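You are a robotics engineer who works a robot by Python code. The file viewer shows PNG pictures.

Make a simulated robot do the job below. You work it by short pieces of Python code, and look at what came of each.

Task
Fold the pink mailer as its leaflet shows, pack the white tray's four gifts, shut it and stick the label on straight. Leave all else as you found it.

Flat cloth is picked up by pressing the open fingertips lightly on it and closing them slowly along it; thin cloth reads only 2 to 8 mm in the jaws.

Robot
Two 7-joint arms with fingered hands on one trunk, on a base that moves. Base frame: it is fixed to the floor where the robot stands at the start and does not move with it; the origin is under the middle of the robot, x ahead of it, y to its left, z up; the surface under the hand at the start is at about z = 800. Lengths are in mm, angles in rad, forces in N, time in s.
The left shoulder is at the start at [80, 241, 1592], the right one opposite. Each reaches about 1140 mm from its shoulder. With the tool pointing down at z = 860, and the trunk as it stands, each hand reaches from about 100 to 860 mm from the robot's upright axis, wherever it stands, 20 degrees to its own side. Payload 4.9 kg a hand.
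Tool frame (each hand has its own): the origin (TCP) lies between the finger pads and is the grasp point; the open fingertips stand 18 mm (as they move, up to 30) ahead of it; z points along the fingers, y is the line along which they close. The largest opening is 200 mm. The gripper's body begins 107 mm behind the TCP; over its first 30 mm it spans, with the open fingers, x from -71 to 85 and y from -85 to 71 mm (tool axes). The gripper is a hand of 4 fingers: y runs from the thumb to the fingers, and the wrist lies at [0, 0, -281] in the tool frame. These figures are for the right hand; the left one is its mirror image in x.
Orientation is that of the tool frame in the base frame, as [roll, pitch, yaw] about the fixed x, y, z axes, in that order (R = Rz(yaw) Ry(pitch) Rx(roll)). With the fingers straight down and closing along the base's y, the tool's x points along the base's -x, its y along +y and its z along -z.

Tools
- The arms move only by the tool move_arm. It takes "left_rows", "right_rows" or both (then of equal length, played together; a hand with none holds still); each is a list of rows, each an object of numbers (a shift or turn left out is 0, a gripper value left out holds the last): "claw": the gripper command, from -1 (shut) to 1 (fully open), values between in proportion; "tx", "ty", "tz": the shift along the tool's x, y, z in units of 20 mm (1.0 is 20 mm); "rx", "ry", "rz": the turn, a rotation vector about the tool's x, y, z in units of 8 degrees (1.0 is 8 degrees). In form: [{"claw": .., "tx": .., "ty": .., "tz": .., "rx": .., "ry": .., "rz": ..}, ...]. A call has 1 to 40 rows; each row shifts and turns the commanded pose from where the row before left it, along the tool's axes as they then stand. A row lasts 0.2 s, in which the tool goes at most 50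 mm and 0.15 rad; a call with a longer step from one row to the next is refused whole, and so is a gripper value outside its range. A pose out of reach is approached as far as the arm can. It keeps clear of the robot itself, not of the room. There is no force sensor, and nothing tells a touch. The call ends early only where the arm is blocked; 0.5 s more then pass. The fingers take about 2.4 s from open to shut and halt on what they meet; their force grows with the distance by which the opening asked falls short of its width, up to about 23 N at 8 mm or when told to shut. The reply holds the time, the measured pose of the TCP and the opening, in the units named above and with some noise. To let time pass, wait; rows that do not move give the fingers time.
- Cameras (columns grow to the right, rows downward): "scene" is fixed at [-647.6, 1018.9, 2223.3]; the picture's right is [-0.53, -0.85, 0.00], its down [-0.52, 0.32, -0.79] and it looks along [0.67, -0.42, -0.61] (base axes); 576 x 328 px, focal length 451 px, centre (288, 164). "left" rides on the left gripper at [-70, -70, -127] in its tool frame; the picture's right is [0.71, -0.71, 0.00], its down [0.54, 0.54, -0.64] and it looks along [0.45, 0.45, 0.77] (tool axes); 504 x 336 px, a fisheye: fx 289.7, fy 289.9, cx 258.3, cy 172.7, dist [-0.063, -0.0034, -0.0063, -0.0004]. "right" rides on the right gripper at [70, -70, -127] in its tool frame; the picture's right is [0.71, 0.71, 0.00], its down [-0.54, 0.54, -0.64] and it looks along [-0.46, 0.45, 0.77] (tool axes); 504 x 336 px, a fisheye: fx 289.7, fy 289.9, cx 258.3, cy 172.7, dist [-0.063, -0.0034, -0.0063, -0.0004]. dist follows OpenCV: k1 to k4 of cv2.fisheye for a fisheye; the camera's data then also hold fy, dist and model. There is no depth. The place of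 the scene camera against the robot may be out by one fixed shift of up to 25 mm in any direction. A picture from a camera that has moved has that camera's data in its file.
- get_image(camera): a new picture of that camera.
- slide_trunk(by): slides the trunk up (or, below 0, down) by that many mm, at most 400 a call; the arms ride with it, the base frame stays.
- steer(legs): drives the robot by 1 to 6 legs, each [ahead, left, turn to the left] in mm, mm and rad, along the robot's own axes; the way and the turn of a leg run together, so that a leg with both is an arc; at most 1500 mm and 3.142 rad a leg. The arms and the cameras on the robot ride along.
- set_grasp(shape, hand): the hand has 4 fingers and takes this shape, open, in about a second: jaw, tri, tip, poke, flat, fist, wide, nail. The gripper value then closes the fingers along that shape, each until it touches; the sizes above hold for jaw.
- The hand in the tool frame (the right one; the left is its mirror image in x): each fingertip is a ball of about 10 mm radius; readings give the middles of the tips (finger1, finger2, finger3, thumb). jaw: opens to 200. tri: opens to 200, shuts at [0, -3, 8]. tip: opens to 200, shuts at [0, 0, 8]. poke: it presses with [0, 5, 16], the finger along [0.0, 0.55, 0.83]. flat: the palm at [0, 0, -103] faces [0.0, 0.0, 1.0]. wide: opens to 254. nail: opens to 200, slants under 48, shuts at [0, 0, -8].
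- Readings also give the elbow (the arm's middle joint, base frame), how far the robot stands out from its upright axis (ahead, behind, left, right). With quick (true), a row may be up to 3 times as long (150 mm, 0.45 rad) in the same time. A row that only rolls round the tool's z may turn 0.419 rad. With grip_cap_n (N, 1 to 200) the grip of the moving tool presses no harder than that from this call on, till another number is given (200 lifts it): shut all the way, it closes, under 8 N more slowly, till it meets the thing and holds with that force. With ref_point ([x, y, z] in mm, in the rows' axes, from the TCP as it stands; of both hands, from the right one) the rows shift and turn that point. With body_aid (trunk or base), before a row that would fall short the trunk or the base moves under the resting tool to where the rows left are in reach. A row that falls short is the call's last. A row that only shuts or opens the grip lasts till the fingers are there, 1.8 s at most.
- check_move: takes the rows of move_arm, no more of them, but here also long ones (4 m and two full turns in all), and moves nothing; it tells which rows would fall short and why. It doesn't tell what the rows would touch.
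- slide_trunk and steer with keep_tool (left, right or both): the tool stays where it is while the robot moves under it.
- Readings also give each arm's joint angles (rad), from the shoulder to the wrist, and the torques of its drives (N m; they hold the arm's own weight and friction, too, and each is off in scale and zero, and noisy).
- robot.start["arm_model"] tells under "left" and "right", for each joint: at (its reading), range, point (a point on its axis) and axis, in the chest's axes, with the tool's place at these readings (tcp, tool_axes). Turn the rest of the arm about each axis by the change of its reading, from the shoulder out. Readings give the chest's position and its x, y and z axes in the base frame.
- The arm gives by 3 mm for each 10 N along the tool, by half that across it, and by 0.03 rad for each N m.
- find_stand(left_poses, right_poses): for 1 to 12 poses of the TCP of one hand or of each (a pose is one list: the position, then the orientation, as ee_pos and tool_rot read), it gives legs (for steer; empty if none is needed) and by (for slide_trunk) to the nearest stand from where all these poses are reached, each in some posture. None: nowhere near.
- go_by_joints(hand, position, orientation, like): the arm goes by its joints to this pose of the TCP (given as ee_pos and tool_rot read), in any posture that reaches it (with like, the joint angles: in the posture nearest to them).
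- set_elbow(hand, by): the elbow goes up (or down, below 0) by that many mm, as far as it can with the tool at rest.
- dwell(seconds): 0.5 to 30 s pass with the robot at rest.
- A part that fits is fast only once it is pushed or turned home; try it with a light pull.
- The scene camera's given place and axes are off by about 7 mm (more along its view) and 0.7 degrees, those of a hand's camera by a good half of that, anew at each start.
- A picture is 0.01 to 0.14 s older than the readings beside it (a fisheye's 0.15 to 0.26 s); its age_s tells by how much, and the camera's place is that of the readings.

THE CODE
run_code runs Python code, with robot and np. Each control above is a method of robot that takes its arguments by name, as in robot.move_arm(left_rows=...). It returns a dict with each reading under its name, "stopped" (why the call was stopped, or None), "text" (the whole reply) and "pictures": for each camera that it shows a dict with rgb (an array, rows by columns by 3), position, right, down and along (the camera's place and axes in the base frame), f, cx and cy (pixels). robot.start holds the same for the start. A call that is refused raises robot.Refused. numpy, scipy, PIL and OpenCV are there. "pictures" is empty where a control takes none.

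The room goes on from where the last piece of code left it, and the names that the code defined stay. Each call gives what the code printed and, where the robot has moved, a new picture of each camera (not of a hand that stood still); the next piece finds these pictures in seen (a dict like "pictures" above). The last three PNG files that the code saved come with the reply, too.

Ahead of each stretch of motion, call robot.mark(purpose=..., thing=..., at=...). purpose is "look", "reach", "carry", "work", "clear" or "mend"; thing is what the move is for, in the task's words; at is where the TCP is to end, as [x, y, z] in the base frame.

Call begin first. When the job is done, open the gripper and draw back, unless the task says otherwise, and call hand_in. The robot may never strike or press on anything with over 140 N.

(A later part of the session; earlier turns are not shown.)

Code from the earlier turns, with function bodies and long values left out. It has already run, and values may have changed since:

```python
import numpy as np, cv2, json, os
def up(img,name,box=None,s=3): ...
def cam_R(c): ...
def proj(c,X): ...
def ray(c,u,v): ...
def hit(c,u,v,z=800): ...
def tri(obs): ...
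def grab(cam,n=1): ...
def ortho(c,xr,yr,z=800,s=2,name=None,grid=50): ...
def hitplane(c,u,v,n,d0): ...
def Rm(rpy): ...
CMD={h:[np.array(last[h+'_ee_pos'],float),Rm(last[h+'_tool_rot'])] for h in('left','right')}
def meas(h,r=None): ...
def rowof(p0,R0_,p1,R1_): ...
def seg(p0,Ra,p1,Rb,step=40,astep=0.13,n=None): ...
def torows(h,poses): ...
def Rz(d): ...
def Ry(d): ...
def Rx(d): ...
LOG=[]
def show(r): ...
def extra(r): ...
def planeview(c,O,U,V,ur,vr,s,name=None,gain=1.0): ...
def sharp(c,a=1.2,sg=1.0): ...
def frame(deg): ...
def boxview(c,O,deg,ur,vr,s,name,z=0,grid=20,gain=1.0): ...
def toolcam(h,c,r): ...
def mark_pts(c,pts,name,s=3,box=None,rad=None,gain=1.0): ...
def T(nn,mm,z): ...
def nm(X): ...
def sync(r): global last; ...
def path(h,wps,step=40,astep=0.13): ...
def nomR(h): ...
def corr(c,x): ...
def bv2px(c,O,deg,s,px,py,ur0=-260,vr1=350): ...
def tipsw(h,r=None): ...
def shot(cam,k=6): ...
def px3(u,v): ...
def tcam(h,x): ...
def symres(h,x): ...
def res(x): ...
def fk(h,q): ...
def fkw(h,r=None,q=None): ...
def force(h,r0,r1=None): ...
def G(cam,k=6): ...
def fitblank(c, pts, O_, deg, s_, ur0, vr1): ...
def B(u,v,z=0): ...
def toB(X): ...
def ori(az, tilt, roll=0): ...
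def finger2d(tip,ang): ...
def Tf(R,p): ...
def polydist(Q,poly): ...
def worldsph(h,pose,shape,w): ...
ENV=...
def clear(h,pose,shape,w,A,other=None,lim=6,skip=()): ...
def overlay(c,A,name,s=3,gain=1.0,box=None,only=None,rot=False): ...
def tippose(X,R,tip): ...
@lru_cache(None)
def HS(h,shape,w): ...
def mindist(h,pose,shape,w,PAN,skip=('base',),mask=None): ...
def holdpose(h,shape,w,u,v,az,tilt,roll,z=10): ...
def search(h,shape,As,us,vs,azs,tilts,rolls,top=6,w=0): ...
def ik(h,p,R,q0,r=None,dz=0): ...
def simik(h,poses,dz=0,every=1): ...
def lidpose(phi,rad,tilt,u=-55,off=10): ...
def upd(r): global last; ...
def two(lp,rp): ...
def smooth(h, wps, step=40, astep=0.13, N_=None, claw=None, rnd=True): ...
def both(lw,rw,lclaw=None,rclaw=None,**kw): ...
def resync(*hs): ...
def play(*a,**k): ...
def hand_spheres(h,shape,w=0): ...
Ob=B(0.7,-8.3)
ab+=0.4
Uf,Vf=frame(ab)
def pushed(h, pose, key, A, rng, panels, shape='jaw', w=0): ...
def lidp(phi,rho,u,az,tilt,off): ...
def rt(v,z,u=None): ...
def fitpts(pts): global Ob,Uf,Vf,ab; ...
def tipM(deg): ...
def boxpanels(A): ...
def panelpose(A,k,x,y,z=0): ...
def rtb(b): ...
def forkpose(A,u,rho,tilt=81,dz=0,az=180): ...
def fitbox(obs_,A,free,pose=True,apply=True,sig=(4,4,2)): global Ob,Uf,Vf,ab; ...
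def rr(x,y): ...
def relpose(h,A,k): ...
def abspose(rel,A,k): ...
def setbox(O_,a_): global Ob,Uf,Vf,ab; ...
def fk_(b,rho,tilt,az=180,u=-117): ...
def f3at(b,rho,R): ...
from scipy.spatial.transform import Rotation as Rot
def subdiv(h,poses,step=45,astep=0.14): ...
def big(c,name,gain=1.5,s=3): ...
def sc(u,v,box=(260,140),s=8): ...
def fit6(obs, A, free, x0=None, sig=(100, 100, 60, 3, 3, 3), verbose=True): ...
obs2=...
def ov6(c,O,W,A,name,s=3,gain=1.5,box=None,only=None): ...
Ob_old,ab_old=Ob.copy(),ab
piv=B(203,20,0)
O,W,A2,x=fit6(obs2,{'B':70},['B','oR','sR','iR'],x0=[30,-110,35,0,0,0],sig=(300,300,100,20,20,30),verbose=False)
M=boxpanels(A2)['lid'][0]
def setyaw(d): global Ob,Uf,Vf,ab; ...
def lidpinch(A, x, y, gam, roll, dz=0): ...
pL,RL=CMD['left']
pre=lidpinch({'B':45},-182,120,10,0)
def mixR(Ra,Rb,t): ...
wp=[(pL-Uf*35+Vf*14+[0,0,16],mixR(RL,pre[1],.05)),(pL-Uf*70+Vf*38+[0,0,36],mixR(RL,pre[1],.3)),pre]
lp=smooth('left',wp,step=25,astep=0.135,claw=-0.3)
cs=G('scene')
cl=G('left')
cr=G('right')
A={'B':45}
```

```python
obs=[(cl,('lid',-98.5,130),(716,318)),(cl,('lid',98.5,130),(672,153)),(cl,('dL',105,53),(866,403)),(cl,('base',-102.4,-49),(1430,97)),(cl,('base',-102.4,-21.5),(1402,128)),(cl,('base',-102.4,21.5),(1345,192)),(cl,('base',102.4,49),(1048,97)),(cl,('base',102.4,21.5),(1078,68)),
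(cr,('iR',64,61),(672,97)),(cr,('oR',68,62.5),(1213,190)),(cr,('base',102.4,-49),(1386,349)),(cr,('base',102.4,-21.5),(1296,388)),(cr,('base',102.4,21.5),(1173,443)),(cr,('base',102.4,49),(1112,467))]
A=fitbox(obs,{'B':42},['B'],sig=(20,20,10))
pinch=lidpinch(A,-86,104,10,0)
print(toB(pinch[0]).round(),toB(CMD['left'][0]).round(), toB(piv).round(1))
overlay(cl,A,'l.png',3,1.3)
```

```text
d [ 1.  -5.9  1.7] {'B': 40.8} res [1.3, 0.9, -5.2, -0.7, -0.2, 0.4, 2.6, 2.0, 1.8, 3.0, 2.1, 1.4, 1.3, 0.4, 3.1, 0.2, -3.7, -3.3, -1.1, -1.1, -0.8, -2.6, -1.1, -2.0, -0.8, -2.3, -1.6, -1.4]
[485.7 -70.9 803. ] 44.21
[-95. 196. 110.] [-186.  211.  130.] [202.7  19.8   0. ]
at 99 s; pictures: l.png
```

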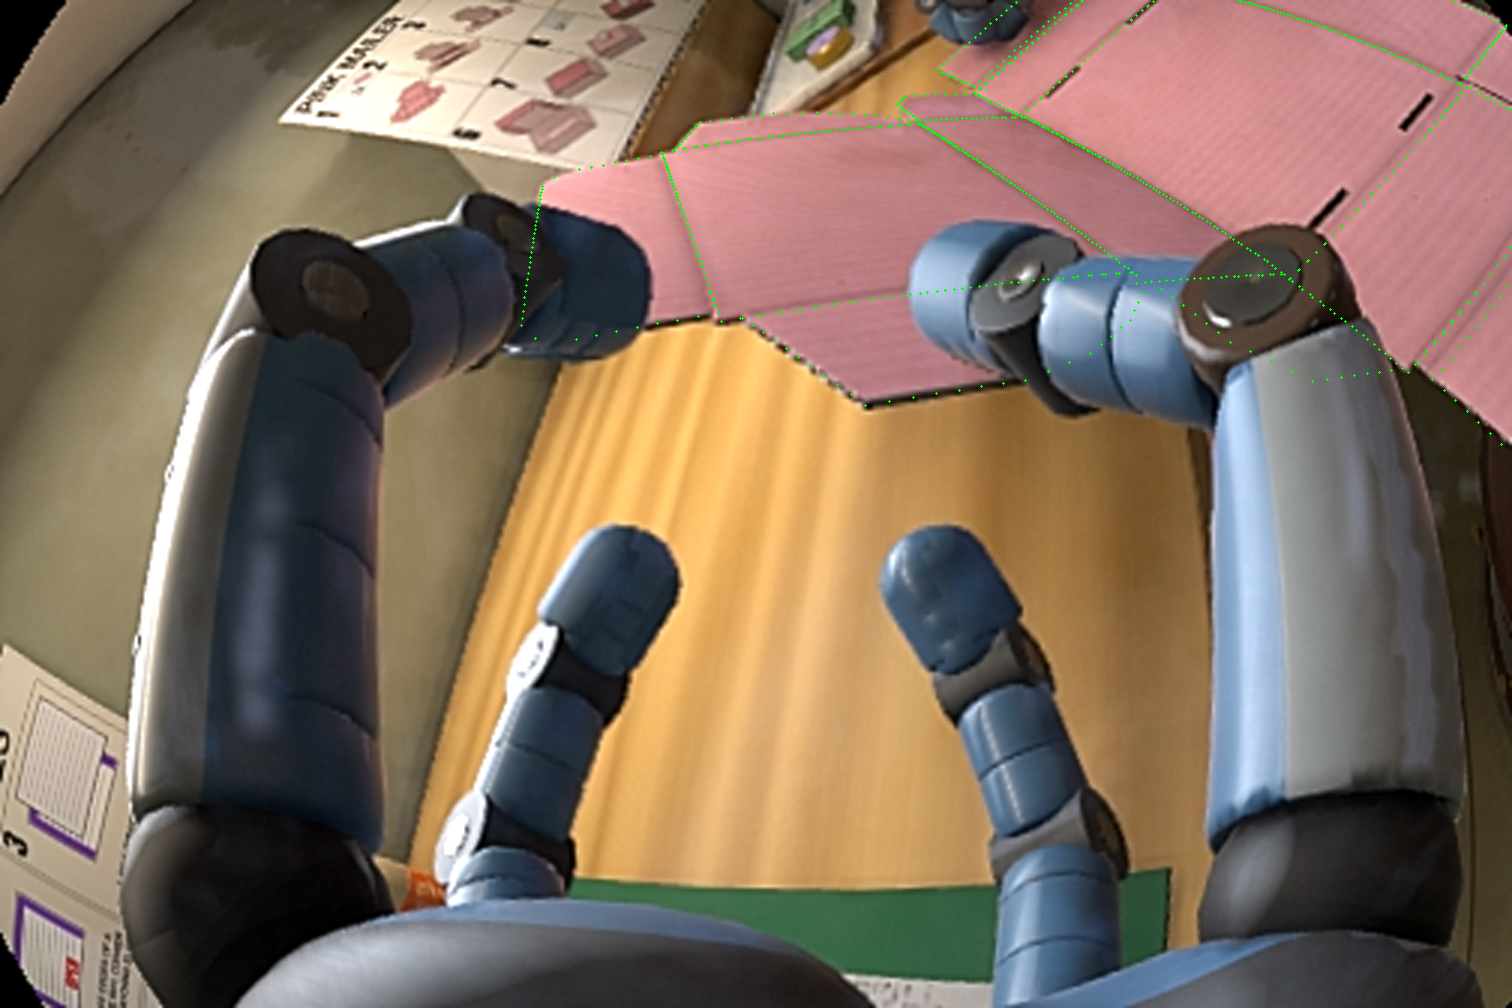

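```python
pinch=lidpinch(A,-84,102,10,0); pinch=(pinch[0]-[0,0,2.5],pinch[1])
lp=smooth('left',[pinch],step=20,claw=-0.58)
for q in lp: print(clear('left',q[:2],'jaw',45,A,lim=6))
robot.mark(purpose='mend',thing='pink mailer: pinch the lid',at=[float(x) for x in pinch[0]])
r=play(left=lp+[(pinch[0],pinch[1],-1)])
print(r['left_fingertips'])
cl=G('left'); overlay(cl,A,'l.png',3,1.3)
```

```text
[]
[]
[]
[]
[]
  >> left joints allow a turn about the tool's z of: [2.967, -2.967]
left [564.2 257.8 912.1] err [ 1.9 -1.8  3.3] [0.1 0.  0.3] w 7.5 jaw q [-0.7  -0.37  0.86  1.75  1.74 -1.33  0.05]
right [644.4 -76.  824.9] err [-0.5  0.7  2.3] [ 0.1 -0.3  0.1] w 0.1 jaw q [-0.48 -0.4   0.48  2.12  0.62 -1.25 -1.53]
t 102.7 stopped None
[[-11.0, -1.1, 7.2], [1.3, 10.3, 7.9], [11.0, -0.2, 7.1], [0.5, -12.0, 6.8]]
at 103 s; pictures: scene, left, l.png
```

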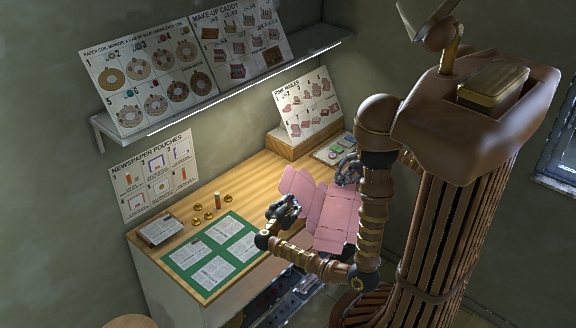

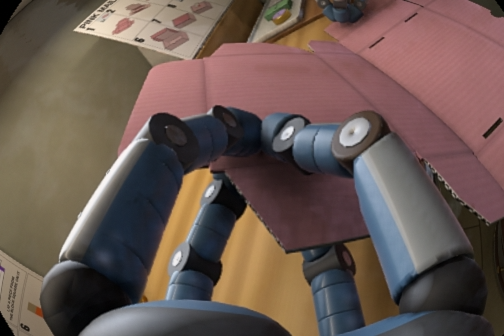

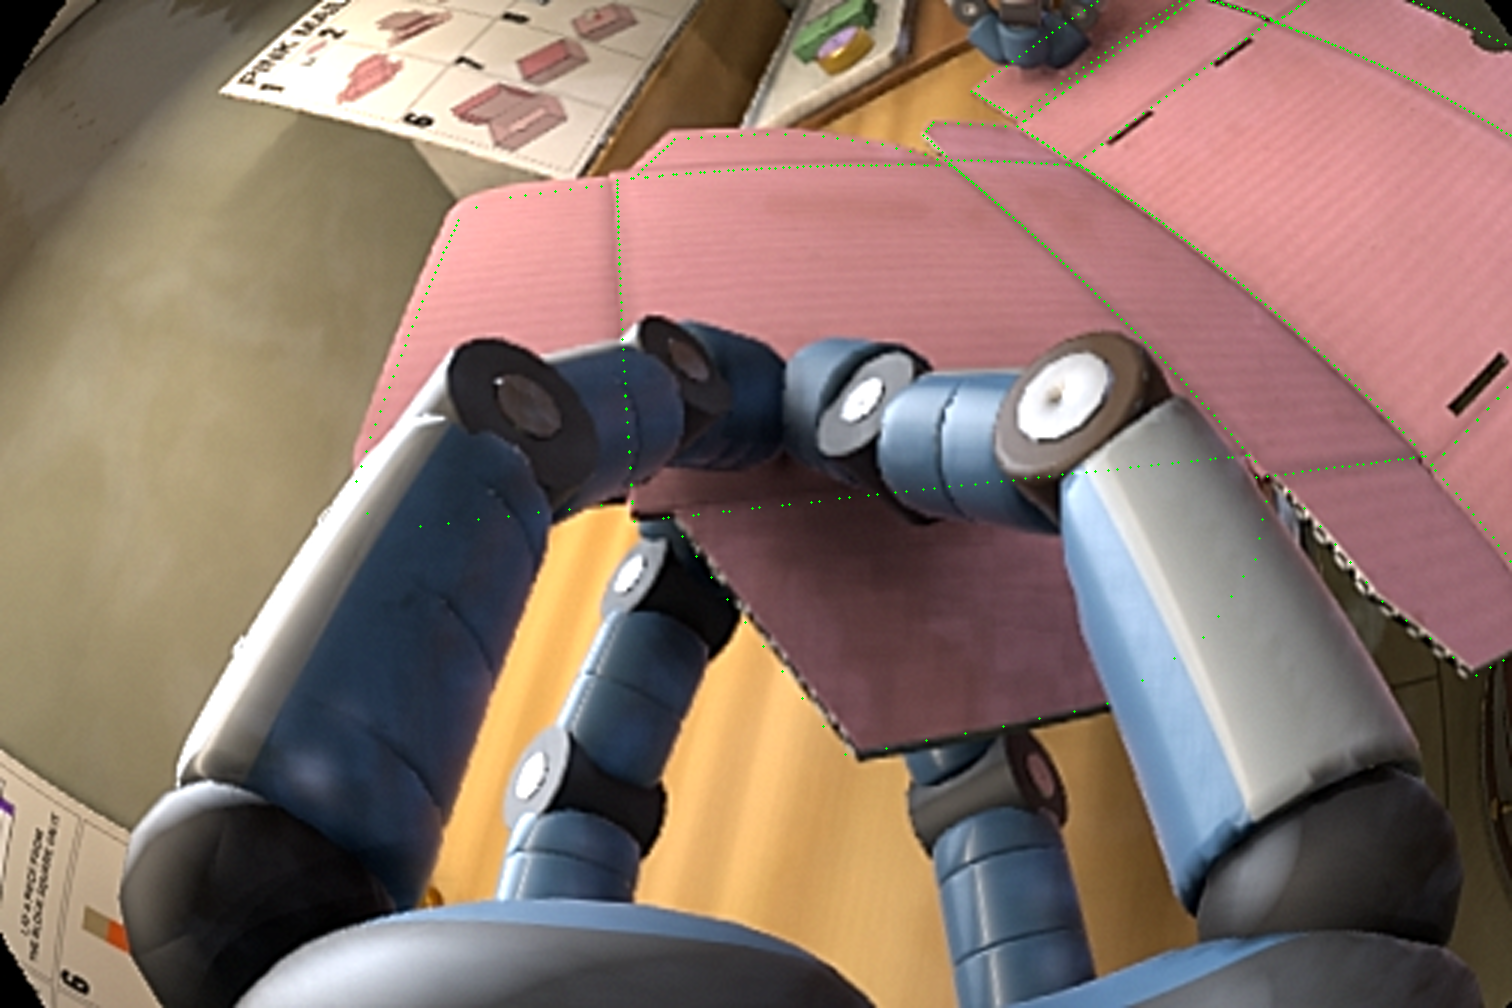

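```python
rel=relpose('left',A,'lid')
O1,a1=Ob.copy(),ab
def swing(t):
    d=(ab_old-a1)*t; setbox(piv+Rz(d)@(O1-piv),a1+d)
lp=[]
for t,b,lift in[(0.03,44,6),(0.12,50,9),(0.25,56,9),(0.4,62,9),(0.55,68,8),(0.7,74,7),(0.83,80,5),(0.94,86,3),(1,92,1),(1,99,0)]:
    swing(t); p,R=abspose(rel,{'B':b},'lid'); Rl=Rot.from_rotvec(Vf*lift/290).as_matrix(); lp.append((piv+Rl@(p-piv),Rl@R))
lp=subdiv('left',lp); print(len(lp),nm(Ob),ab, (lp[0][0]-CMD['left'][0]).round(1))
simik('left',lp,every=2)
for q in lp[::2]: print([c for c in clear('left',q[:2],'jaw',0,{},lim=15) if c[0] in ENV])
robot.mark(purpose='mend',thing='pink mailer: back onto the bench',at=[float(x) for x in lp[-1][0]])
r=play(left=lp)
A={'B':99}
cs=G('scene');cl=G('left');cr=G('right')
overlay(cs,A,'s.png',8,1.1,(260,140,400,270)); overlay(cl,A,'l.png',3,1.3); overlay(cr,A,'r.png',3,1.5)
```

```text
10 [583.2 -35.3 803. ] 14.7 [ 2.3 -4.8 13.1]
0 [-0.71 -0.37  0.87  1.79  1.71 -1.34  0.04] 0.0 0.0 elbow [  99.  293. 1010.] wrist [506. 359. 963.]
2 [-0.8  -0.28  0.99  1.82  1.62 -1.46 -0.07] 0.0 0.0 elbow [ 135.  277. 1001.] wrist [544. 350. 998.]
4 [-0.92 -0.07  1.24  1.76  1.47 -1.74 -0.25] 0.0 0.0 elbow [202. 217. 990.] wrist [ 597.  342. 1018.]
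6 [-0.75  0.14  1.21  1.69  1.3  -2.01 -0.51] 0.3 0.1 elbow [266. 153. 996.] wrist [ 638.  335. 1025.]
8 [-0.58  0.12  0.99  1.67  1.35 -2.01 -0.73] 0.4 0.1 elbow [263. 167. 995.] wrist [ 643.  332. 1021.]
9 [-0.62  0.02  0.99  1.72  1.43 -1.93 -0.83] 0.0 0.0 elbow [229. 188. 990.] wrist [ 617.  333. 1017.]
[]
[]
[]
[]
[]
  >> left joints allow a turn about the tool's z of: [2.094, -3.84]
left [592.8 218.1 967.6] err [0.9 0.2 0.8] [0.  0.2 0.3] w 7.4 jaw q [-0.62  0.02  0.98  1.73  1.42 -1.93 -0.83]
right [644.6 -76.4 824.9] err [-0.3  0.3  2.3] [ 0.1 -0.3  0.1] w 0.1 jaw q [-0.48 -0.4   0.47  2.12  0.62 -1.25 -1.53]
t 105.4 stopped None
at 105 s; pictures: scene, left, s.png, l.png, r.png
```

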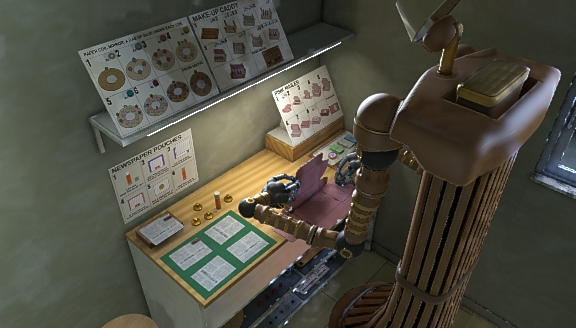

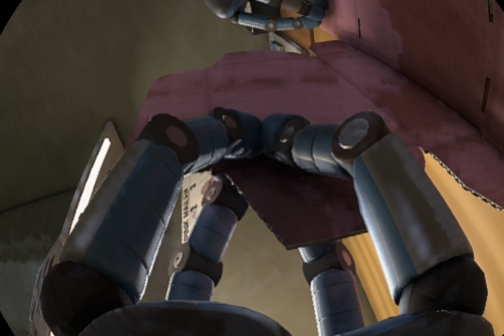

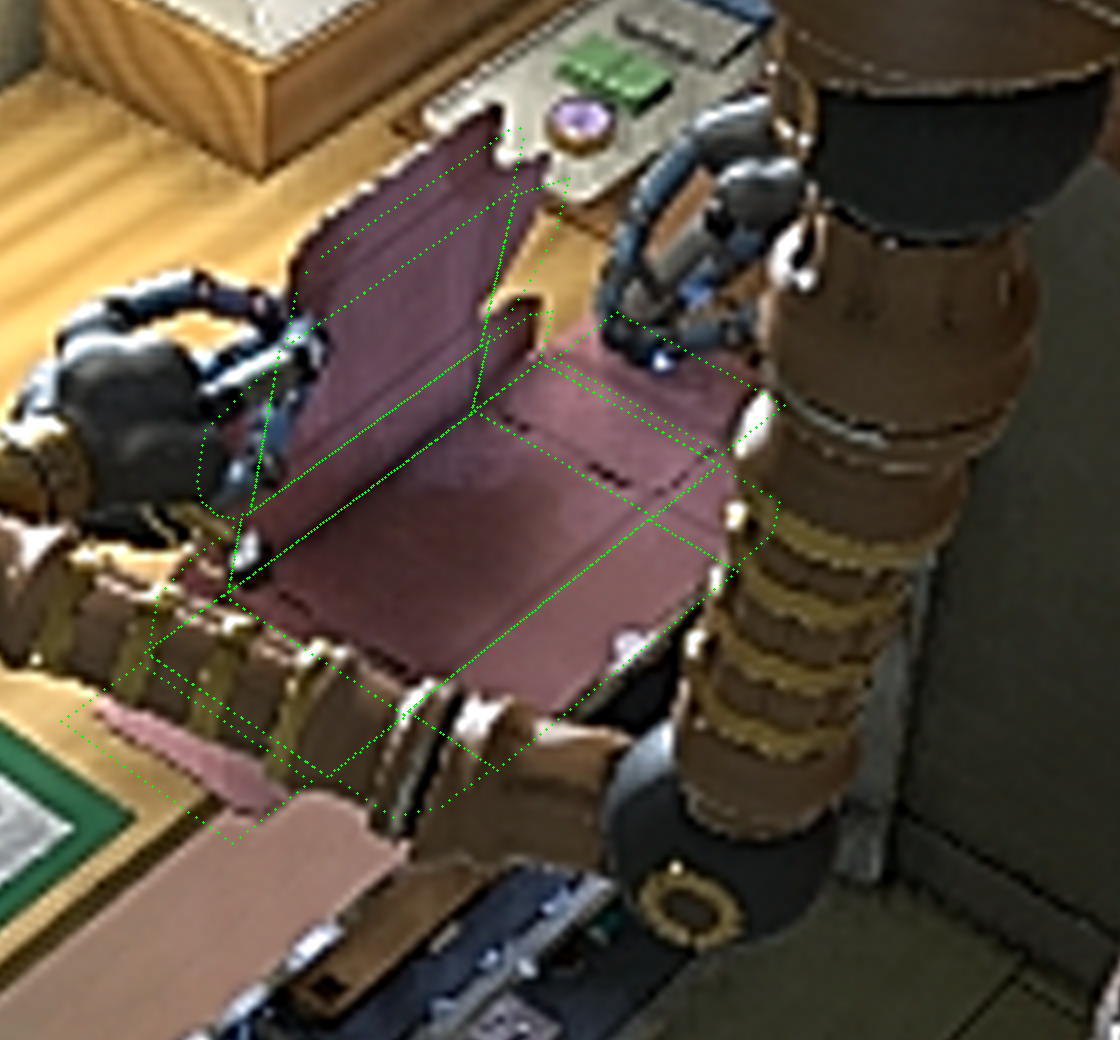

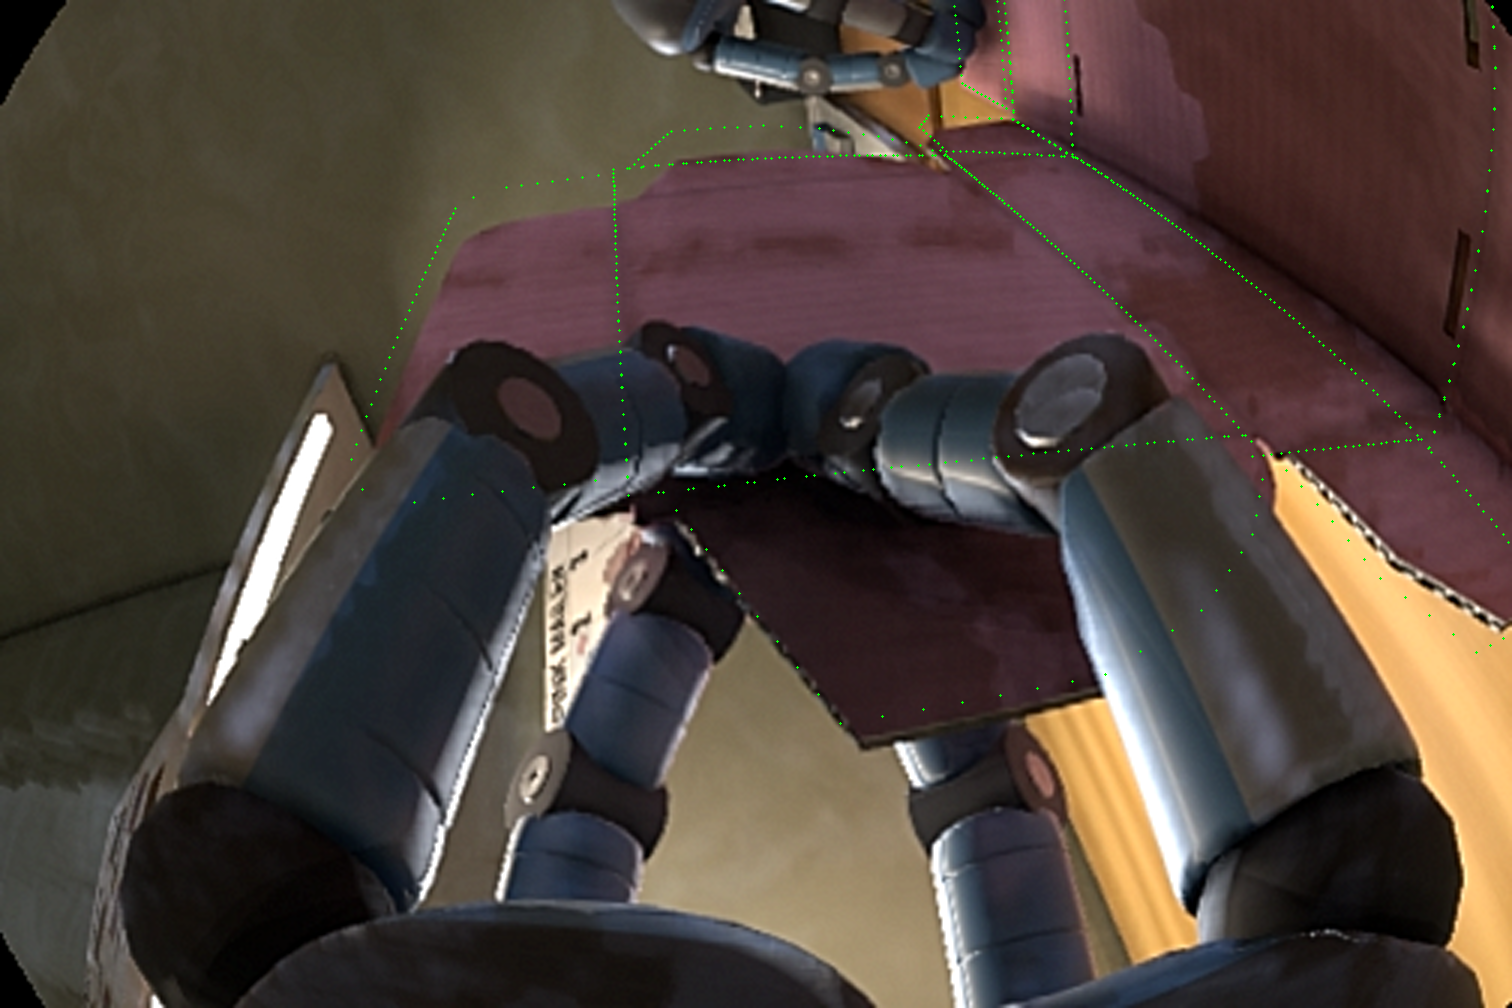

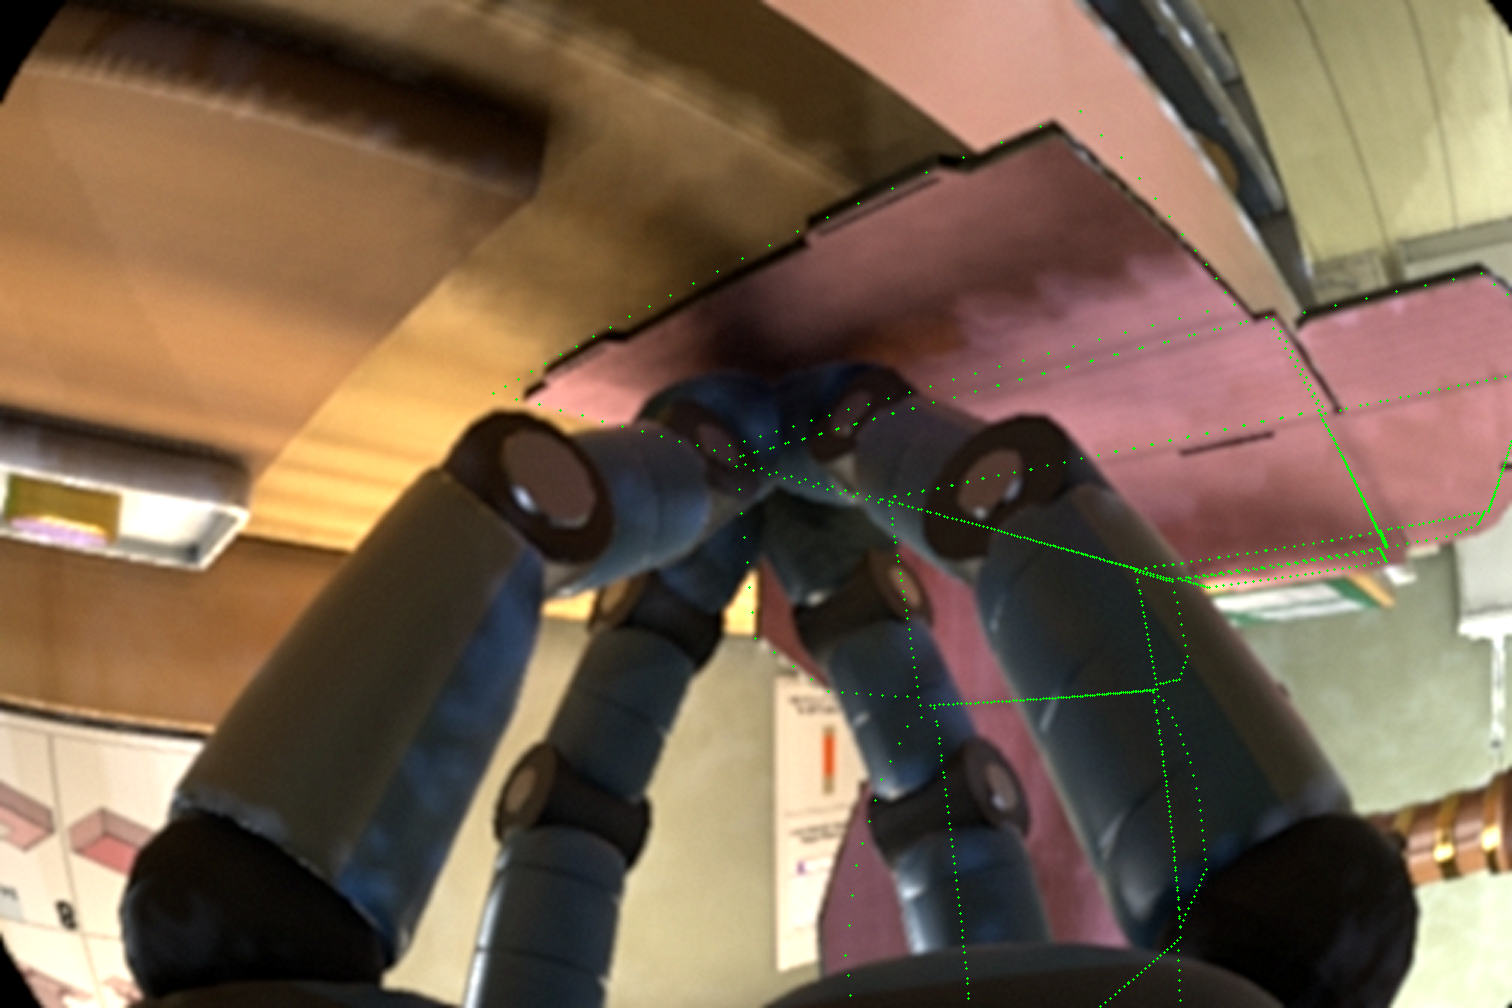

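```python
big(cl,'l.png',2.6)
obs=[(cl,('lid',-98.5,130),(634,510)),(cl,('dL',105,53),(862,746)),(cl,('dR',-105,53),(681,162)),(cl,('base',-102.4,-21.5),(1474,68)),(cl,('base',-102.4,21.5),(1463,232)),(cl,('base',-102.4,49),(1451,335)),(cl,('base',102.4,49),(1080,115)),(cl,('base',102.4,21.5),(1077,57)),(cl,('lid',-98.5,0),(1258,440)),(cl,('lid',98.5,0),(948,168)),
(cr,('iR',64,61),(1053,135)),(cr,('oR',68,62.5),(1274,318)),(cr,('base',102.4,-49),(1273,435)),(cr,('base',102.4,-21.5),(1181,453)),(cr,('base',109.5,-67.5),(1338,410))]
A=fitbox(obs,{'B':99},['B','lid'],sig=(20,20,10),apply=False)
print(force('left',LOG[-2]))
```

```text
d [-2.3 -8.6  2.6] {'B': 90.1, 'lid': 6.8} res [-1.8, 1.7, -3.2, -0.1, -3.2, -1.3, 0.7, -0.7, 1.4, 0.6, 0.3, 0.4, 1.4, -0.3, 1.0, -1.6, -0.1, -0.7, 1.1, 1.8, 0.8, -2.2, -0.9, -0.6, -0.6, -1.8, -1.0, -1.3, -2.0, -0.9]
[583.2 -35.3 803. ] 14.7
[-14.4   9.6  -2.5]
at 105 s; pictures: l.png
```

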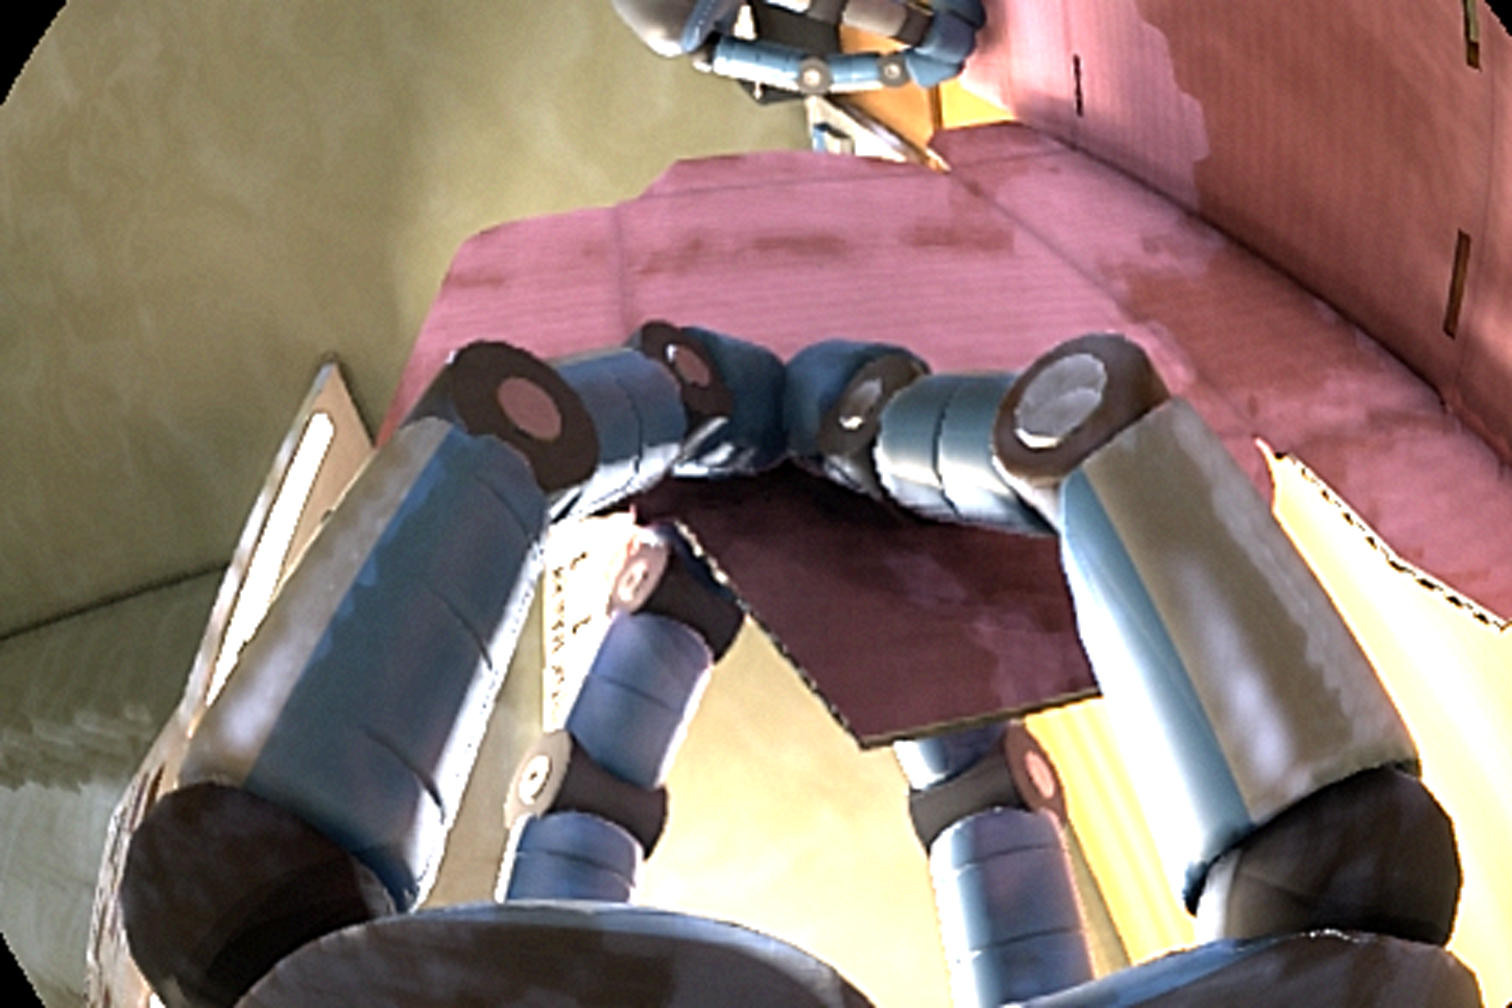

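```python
Ot,at_=Ob.copy(),ab
A=fitbox(obs,{'B':99},['B','lid'],sig=(20,20,10),apply=True)
rel=relpose('left',A,'lid'); Oc,ac=Ob.copy(),ab
lp=[]
bs=[97,104,111,118,125,132,139,145]
for i,b in enumerate(bs):
    t=min(1,(i+1)/6); setbox(Oc+(Ot-Oc)*t*0.6,ac+(at_-ac)*t*0.6)
    lp.append(abspose(rel,{'B':b,'lid':6.8-2*t},'lid'))
lp=subdiv('left',lp); simik('left',lp,every=3)
print(clear('left',lp[-1],'jaw',0,{'B':145},lim=15,skip=('lid','dL','tuck')))
robot.mark(purpose='work',thing='pink mailer: back wall',at=[float(x) for x in lp[-1][0]])
r=play(left=lp)
A={'B':145,'lid':5}
cs=G('scene');cl=G('left');cr=G('right')
overlay(cs,A,'s.png',8,1.1,(260,140,400,270)); overlay(cl,A,'l.png',3,2.3); overlay(cr,A,'r.png',3,1.5)
```

```text
d [-2.3 -8.6  2.6] {'B': 90.1, 'lid': 6.8} res [-1.8, 1.7, -3.2, -0.1, -3.2, -1.3, 0.7, -0.7, 1.4, 0.6, 0.3, 0.4, 1.4, -0.3, 1.0, -1.6, -0.1, -0.7, 1.1, 1.8, 0.8, -2.2, -0.9, -0.6, -0.6, -1.8, -1.0, -1.3, -2.0, -0.9]
[574.6 -33.  803. ] 17.29
0 [-0.65 -0.06  0.96  1.77  1.49 -1.85 -0.94] 0.0 0.0 elbow [200. 208. 988.] wrist [ 596.  331. 1014.]
3 [-0.64 -0.28  0.83  1.85  1.62 -1.64 -1.35] 0.0 0.0 elbow [123. 263. 998.] wrist [532. 329. 991.]
6 [-0.58 -0.41  0.69  1.82  1.7  -1.52 -1.84] 0.0 0.0 elbow [  72.  284. 1013.] wrist [478. 328. 944.]
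7 [-0.55 -0.43  0.65  1.8   1.72 -1.5  -1.99] 0.0 0.0 elbow [  62.  285. 1016.] wrist [465. 328. 926.]
[]
  >> left joints allow a turn about the tool's z of: [0.873, -5.061]
left [476.5 181.8 893.4] err [-0.4 -0.6  1.6] [-0.1 -0.1  0.1] w 8.0 jaw q [-0.54 -0.43  0.65  1.79  1.72 -1.5  -2.  ]
right [644.8 -76.6 825. ] err [-0.1  0.1  2.4] [ 0.1 -0.4  0.1] w 0.1 jaw q [-0.48 -0.4   0.48  2.12  0.62 -1.25 -1.53]
t 107.5 stopped None
at 108 s; pictures: scene, left, s.png, l.png, r.png
```

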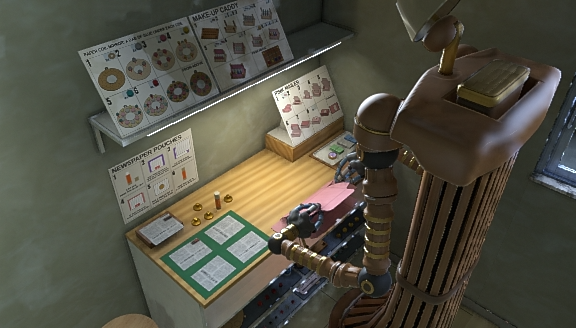

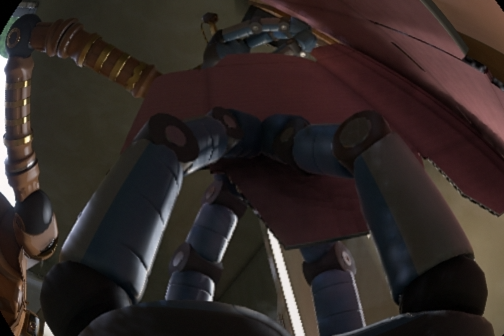

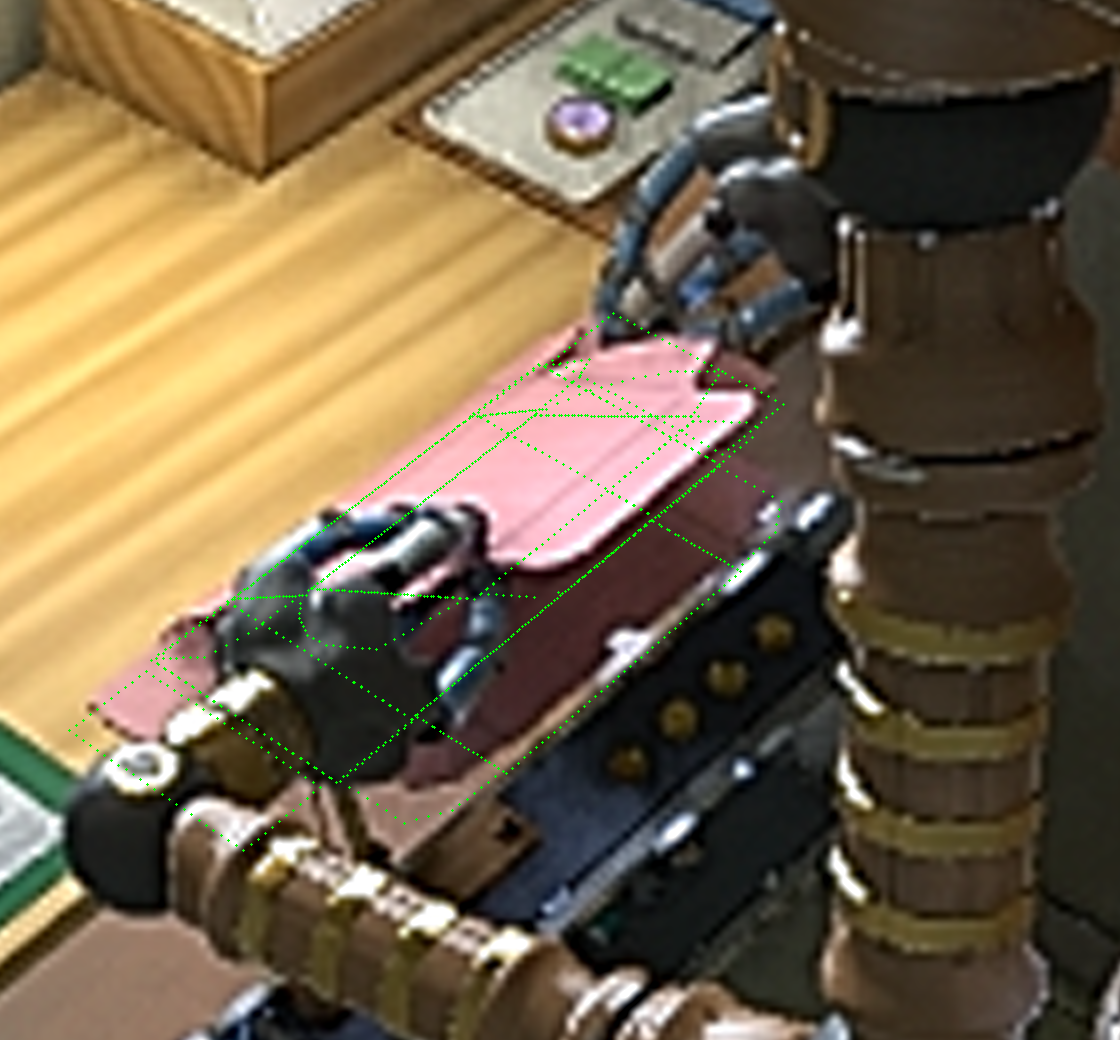

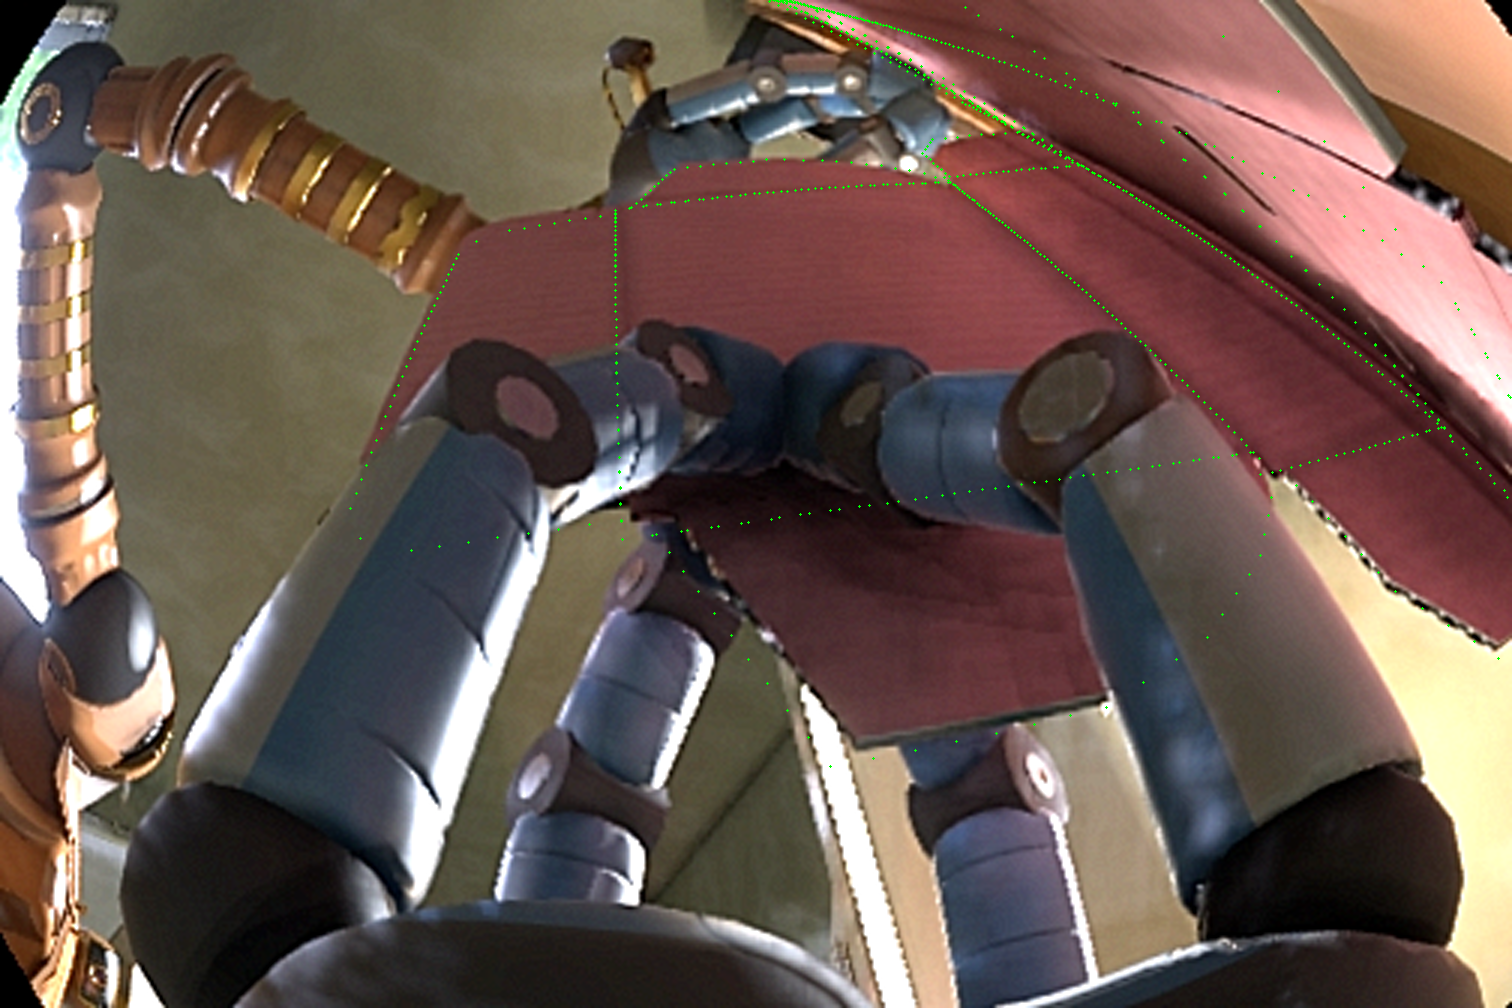

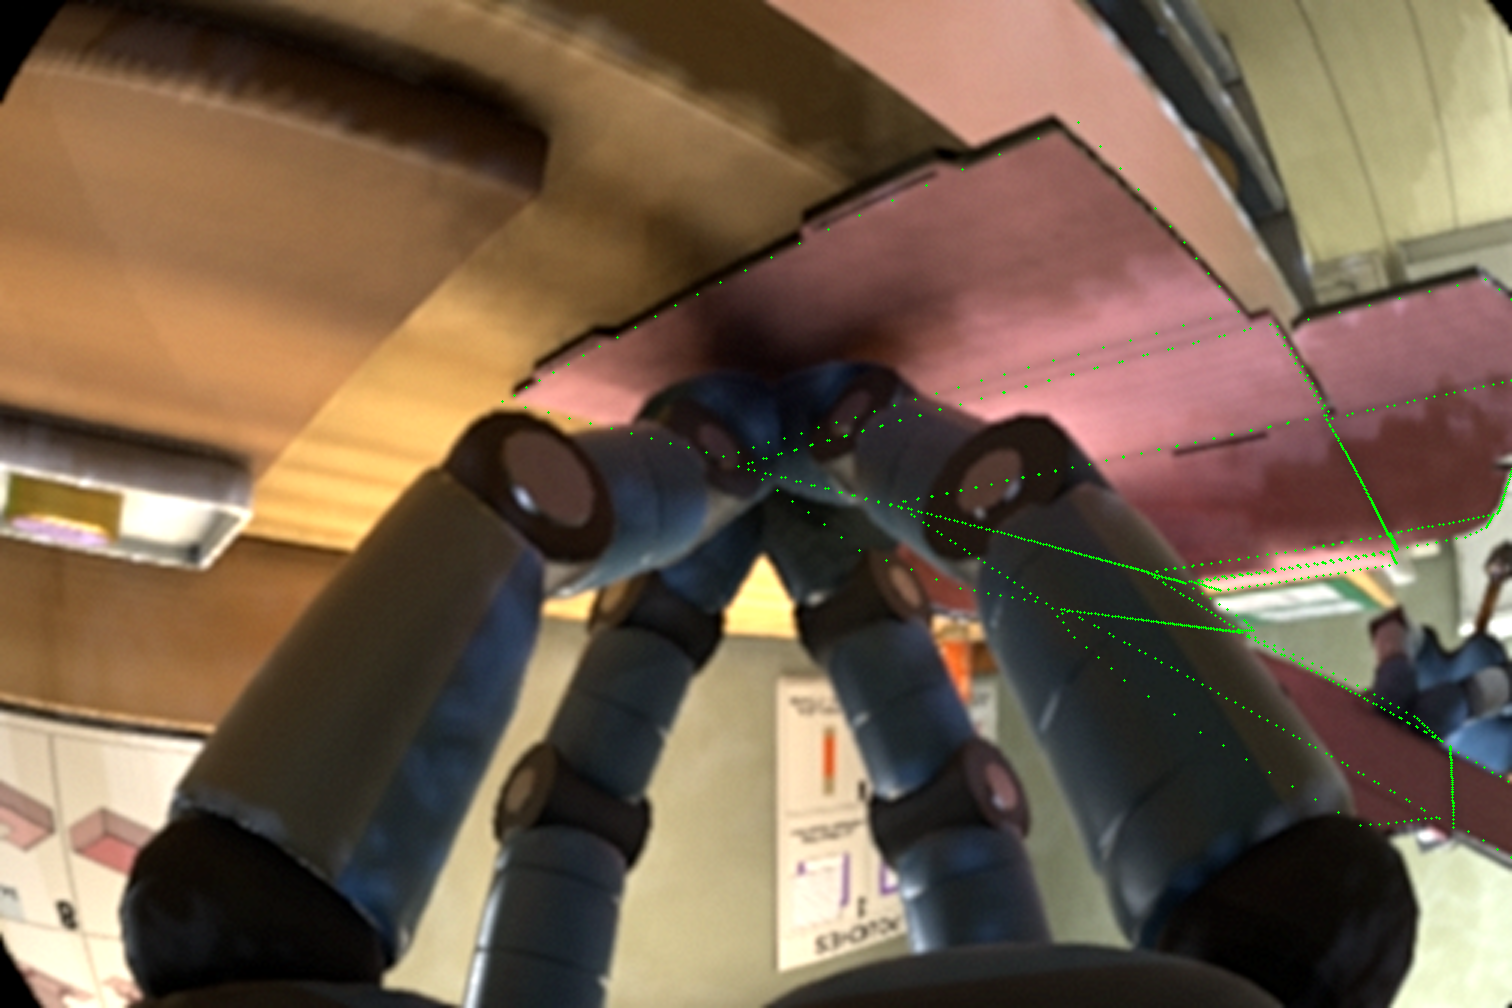

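```python
lp=[abspose(rel,{'B':b,'lid':l},'lid') for b,l in[(138,4.5),(131,4),(123.5,3.5),(116,3),(108.5,2.5),(101,2),(94,1.5),(87,1)]]
lp=subdiv('left',lp,astep=0.148); print(len(lp))
robot.mark(purpose='work',thing='pink mailer: back wall',at=[float(x) for x in lp[-1][0]])
r=play(left=lp+[(lp[-1][0],lp[-1][1],-0.45)])
A={'B':87,'lid':0}
cs=G('scene');cl=G('left');cr=G('right')
overlay(cs,A,'s.png',8,1.1,(260,140,400,270)); overlay(cl,A,'l.png',3,2.0); overlay(cr,A,'r.png',3,1.5)
print(r['left_fingertips'])
```

```text
8
  >> left joints allow a turn about the tool's z of: [2.269, -3.665]
left [618.2 221.7 968.2] err [-0.2 -0.6  1.1] [-0.   0.1 -0. ] w 54.8 jaw q [-0.33  0.13  0.72  1.62  1.37 -2.01 -0.7 ]
right [644.8 -76.5 824.9] err [-0.1  0.2  2.3] [ 0.1 -0.3 -0. ] w 0.1 jaw q [-0.48 -0.4   0.47  2.12  0.62 -1.25 -1.53]
t 111.6 stopped None
[[-37.3, -0.4, 8.1], [0.0, 37.3, 8.3], [37.4, -0.1, 8.6], [-0.2, -37.3, 8.2]]
at 112 s; pictures: scene, left, s.png, l.png, r.png
```

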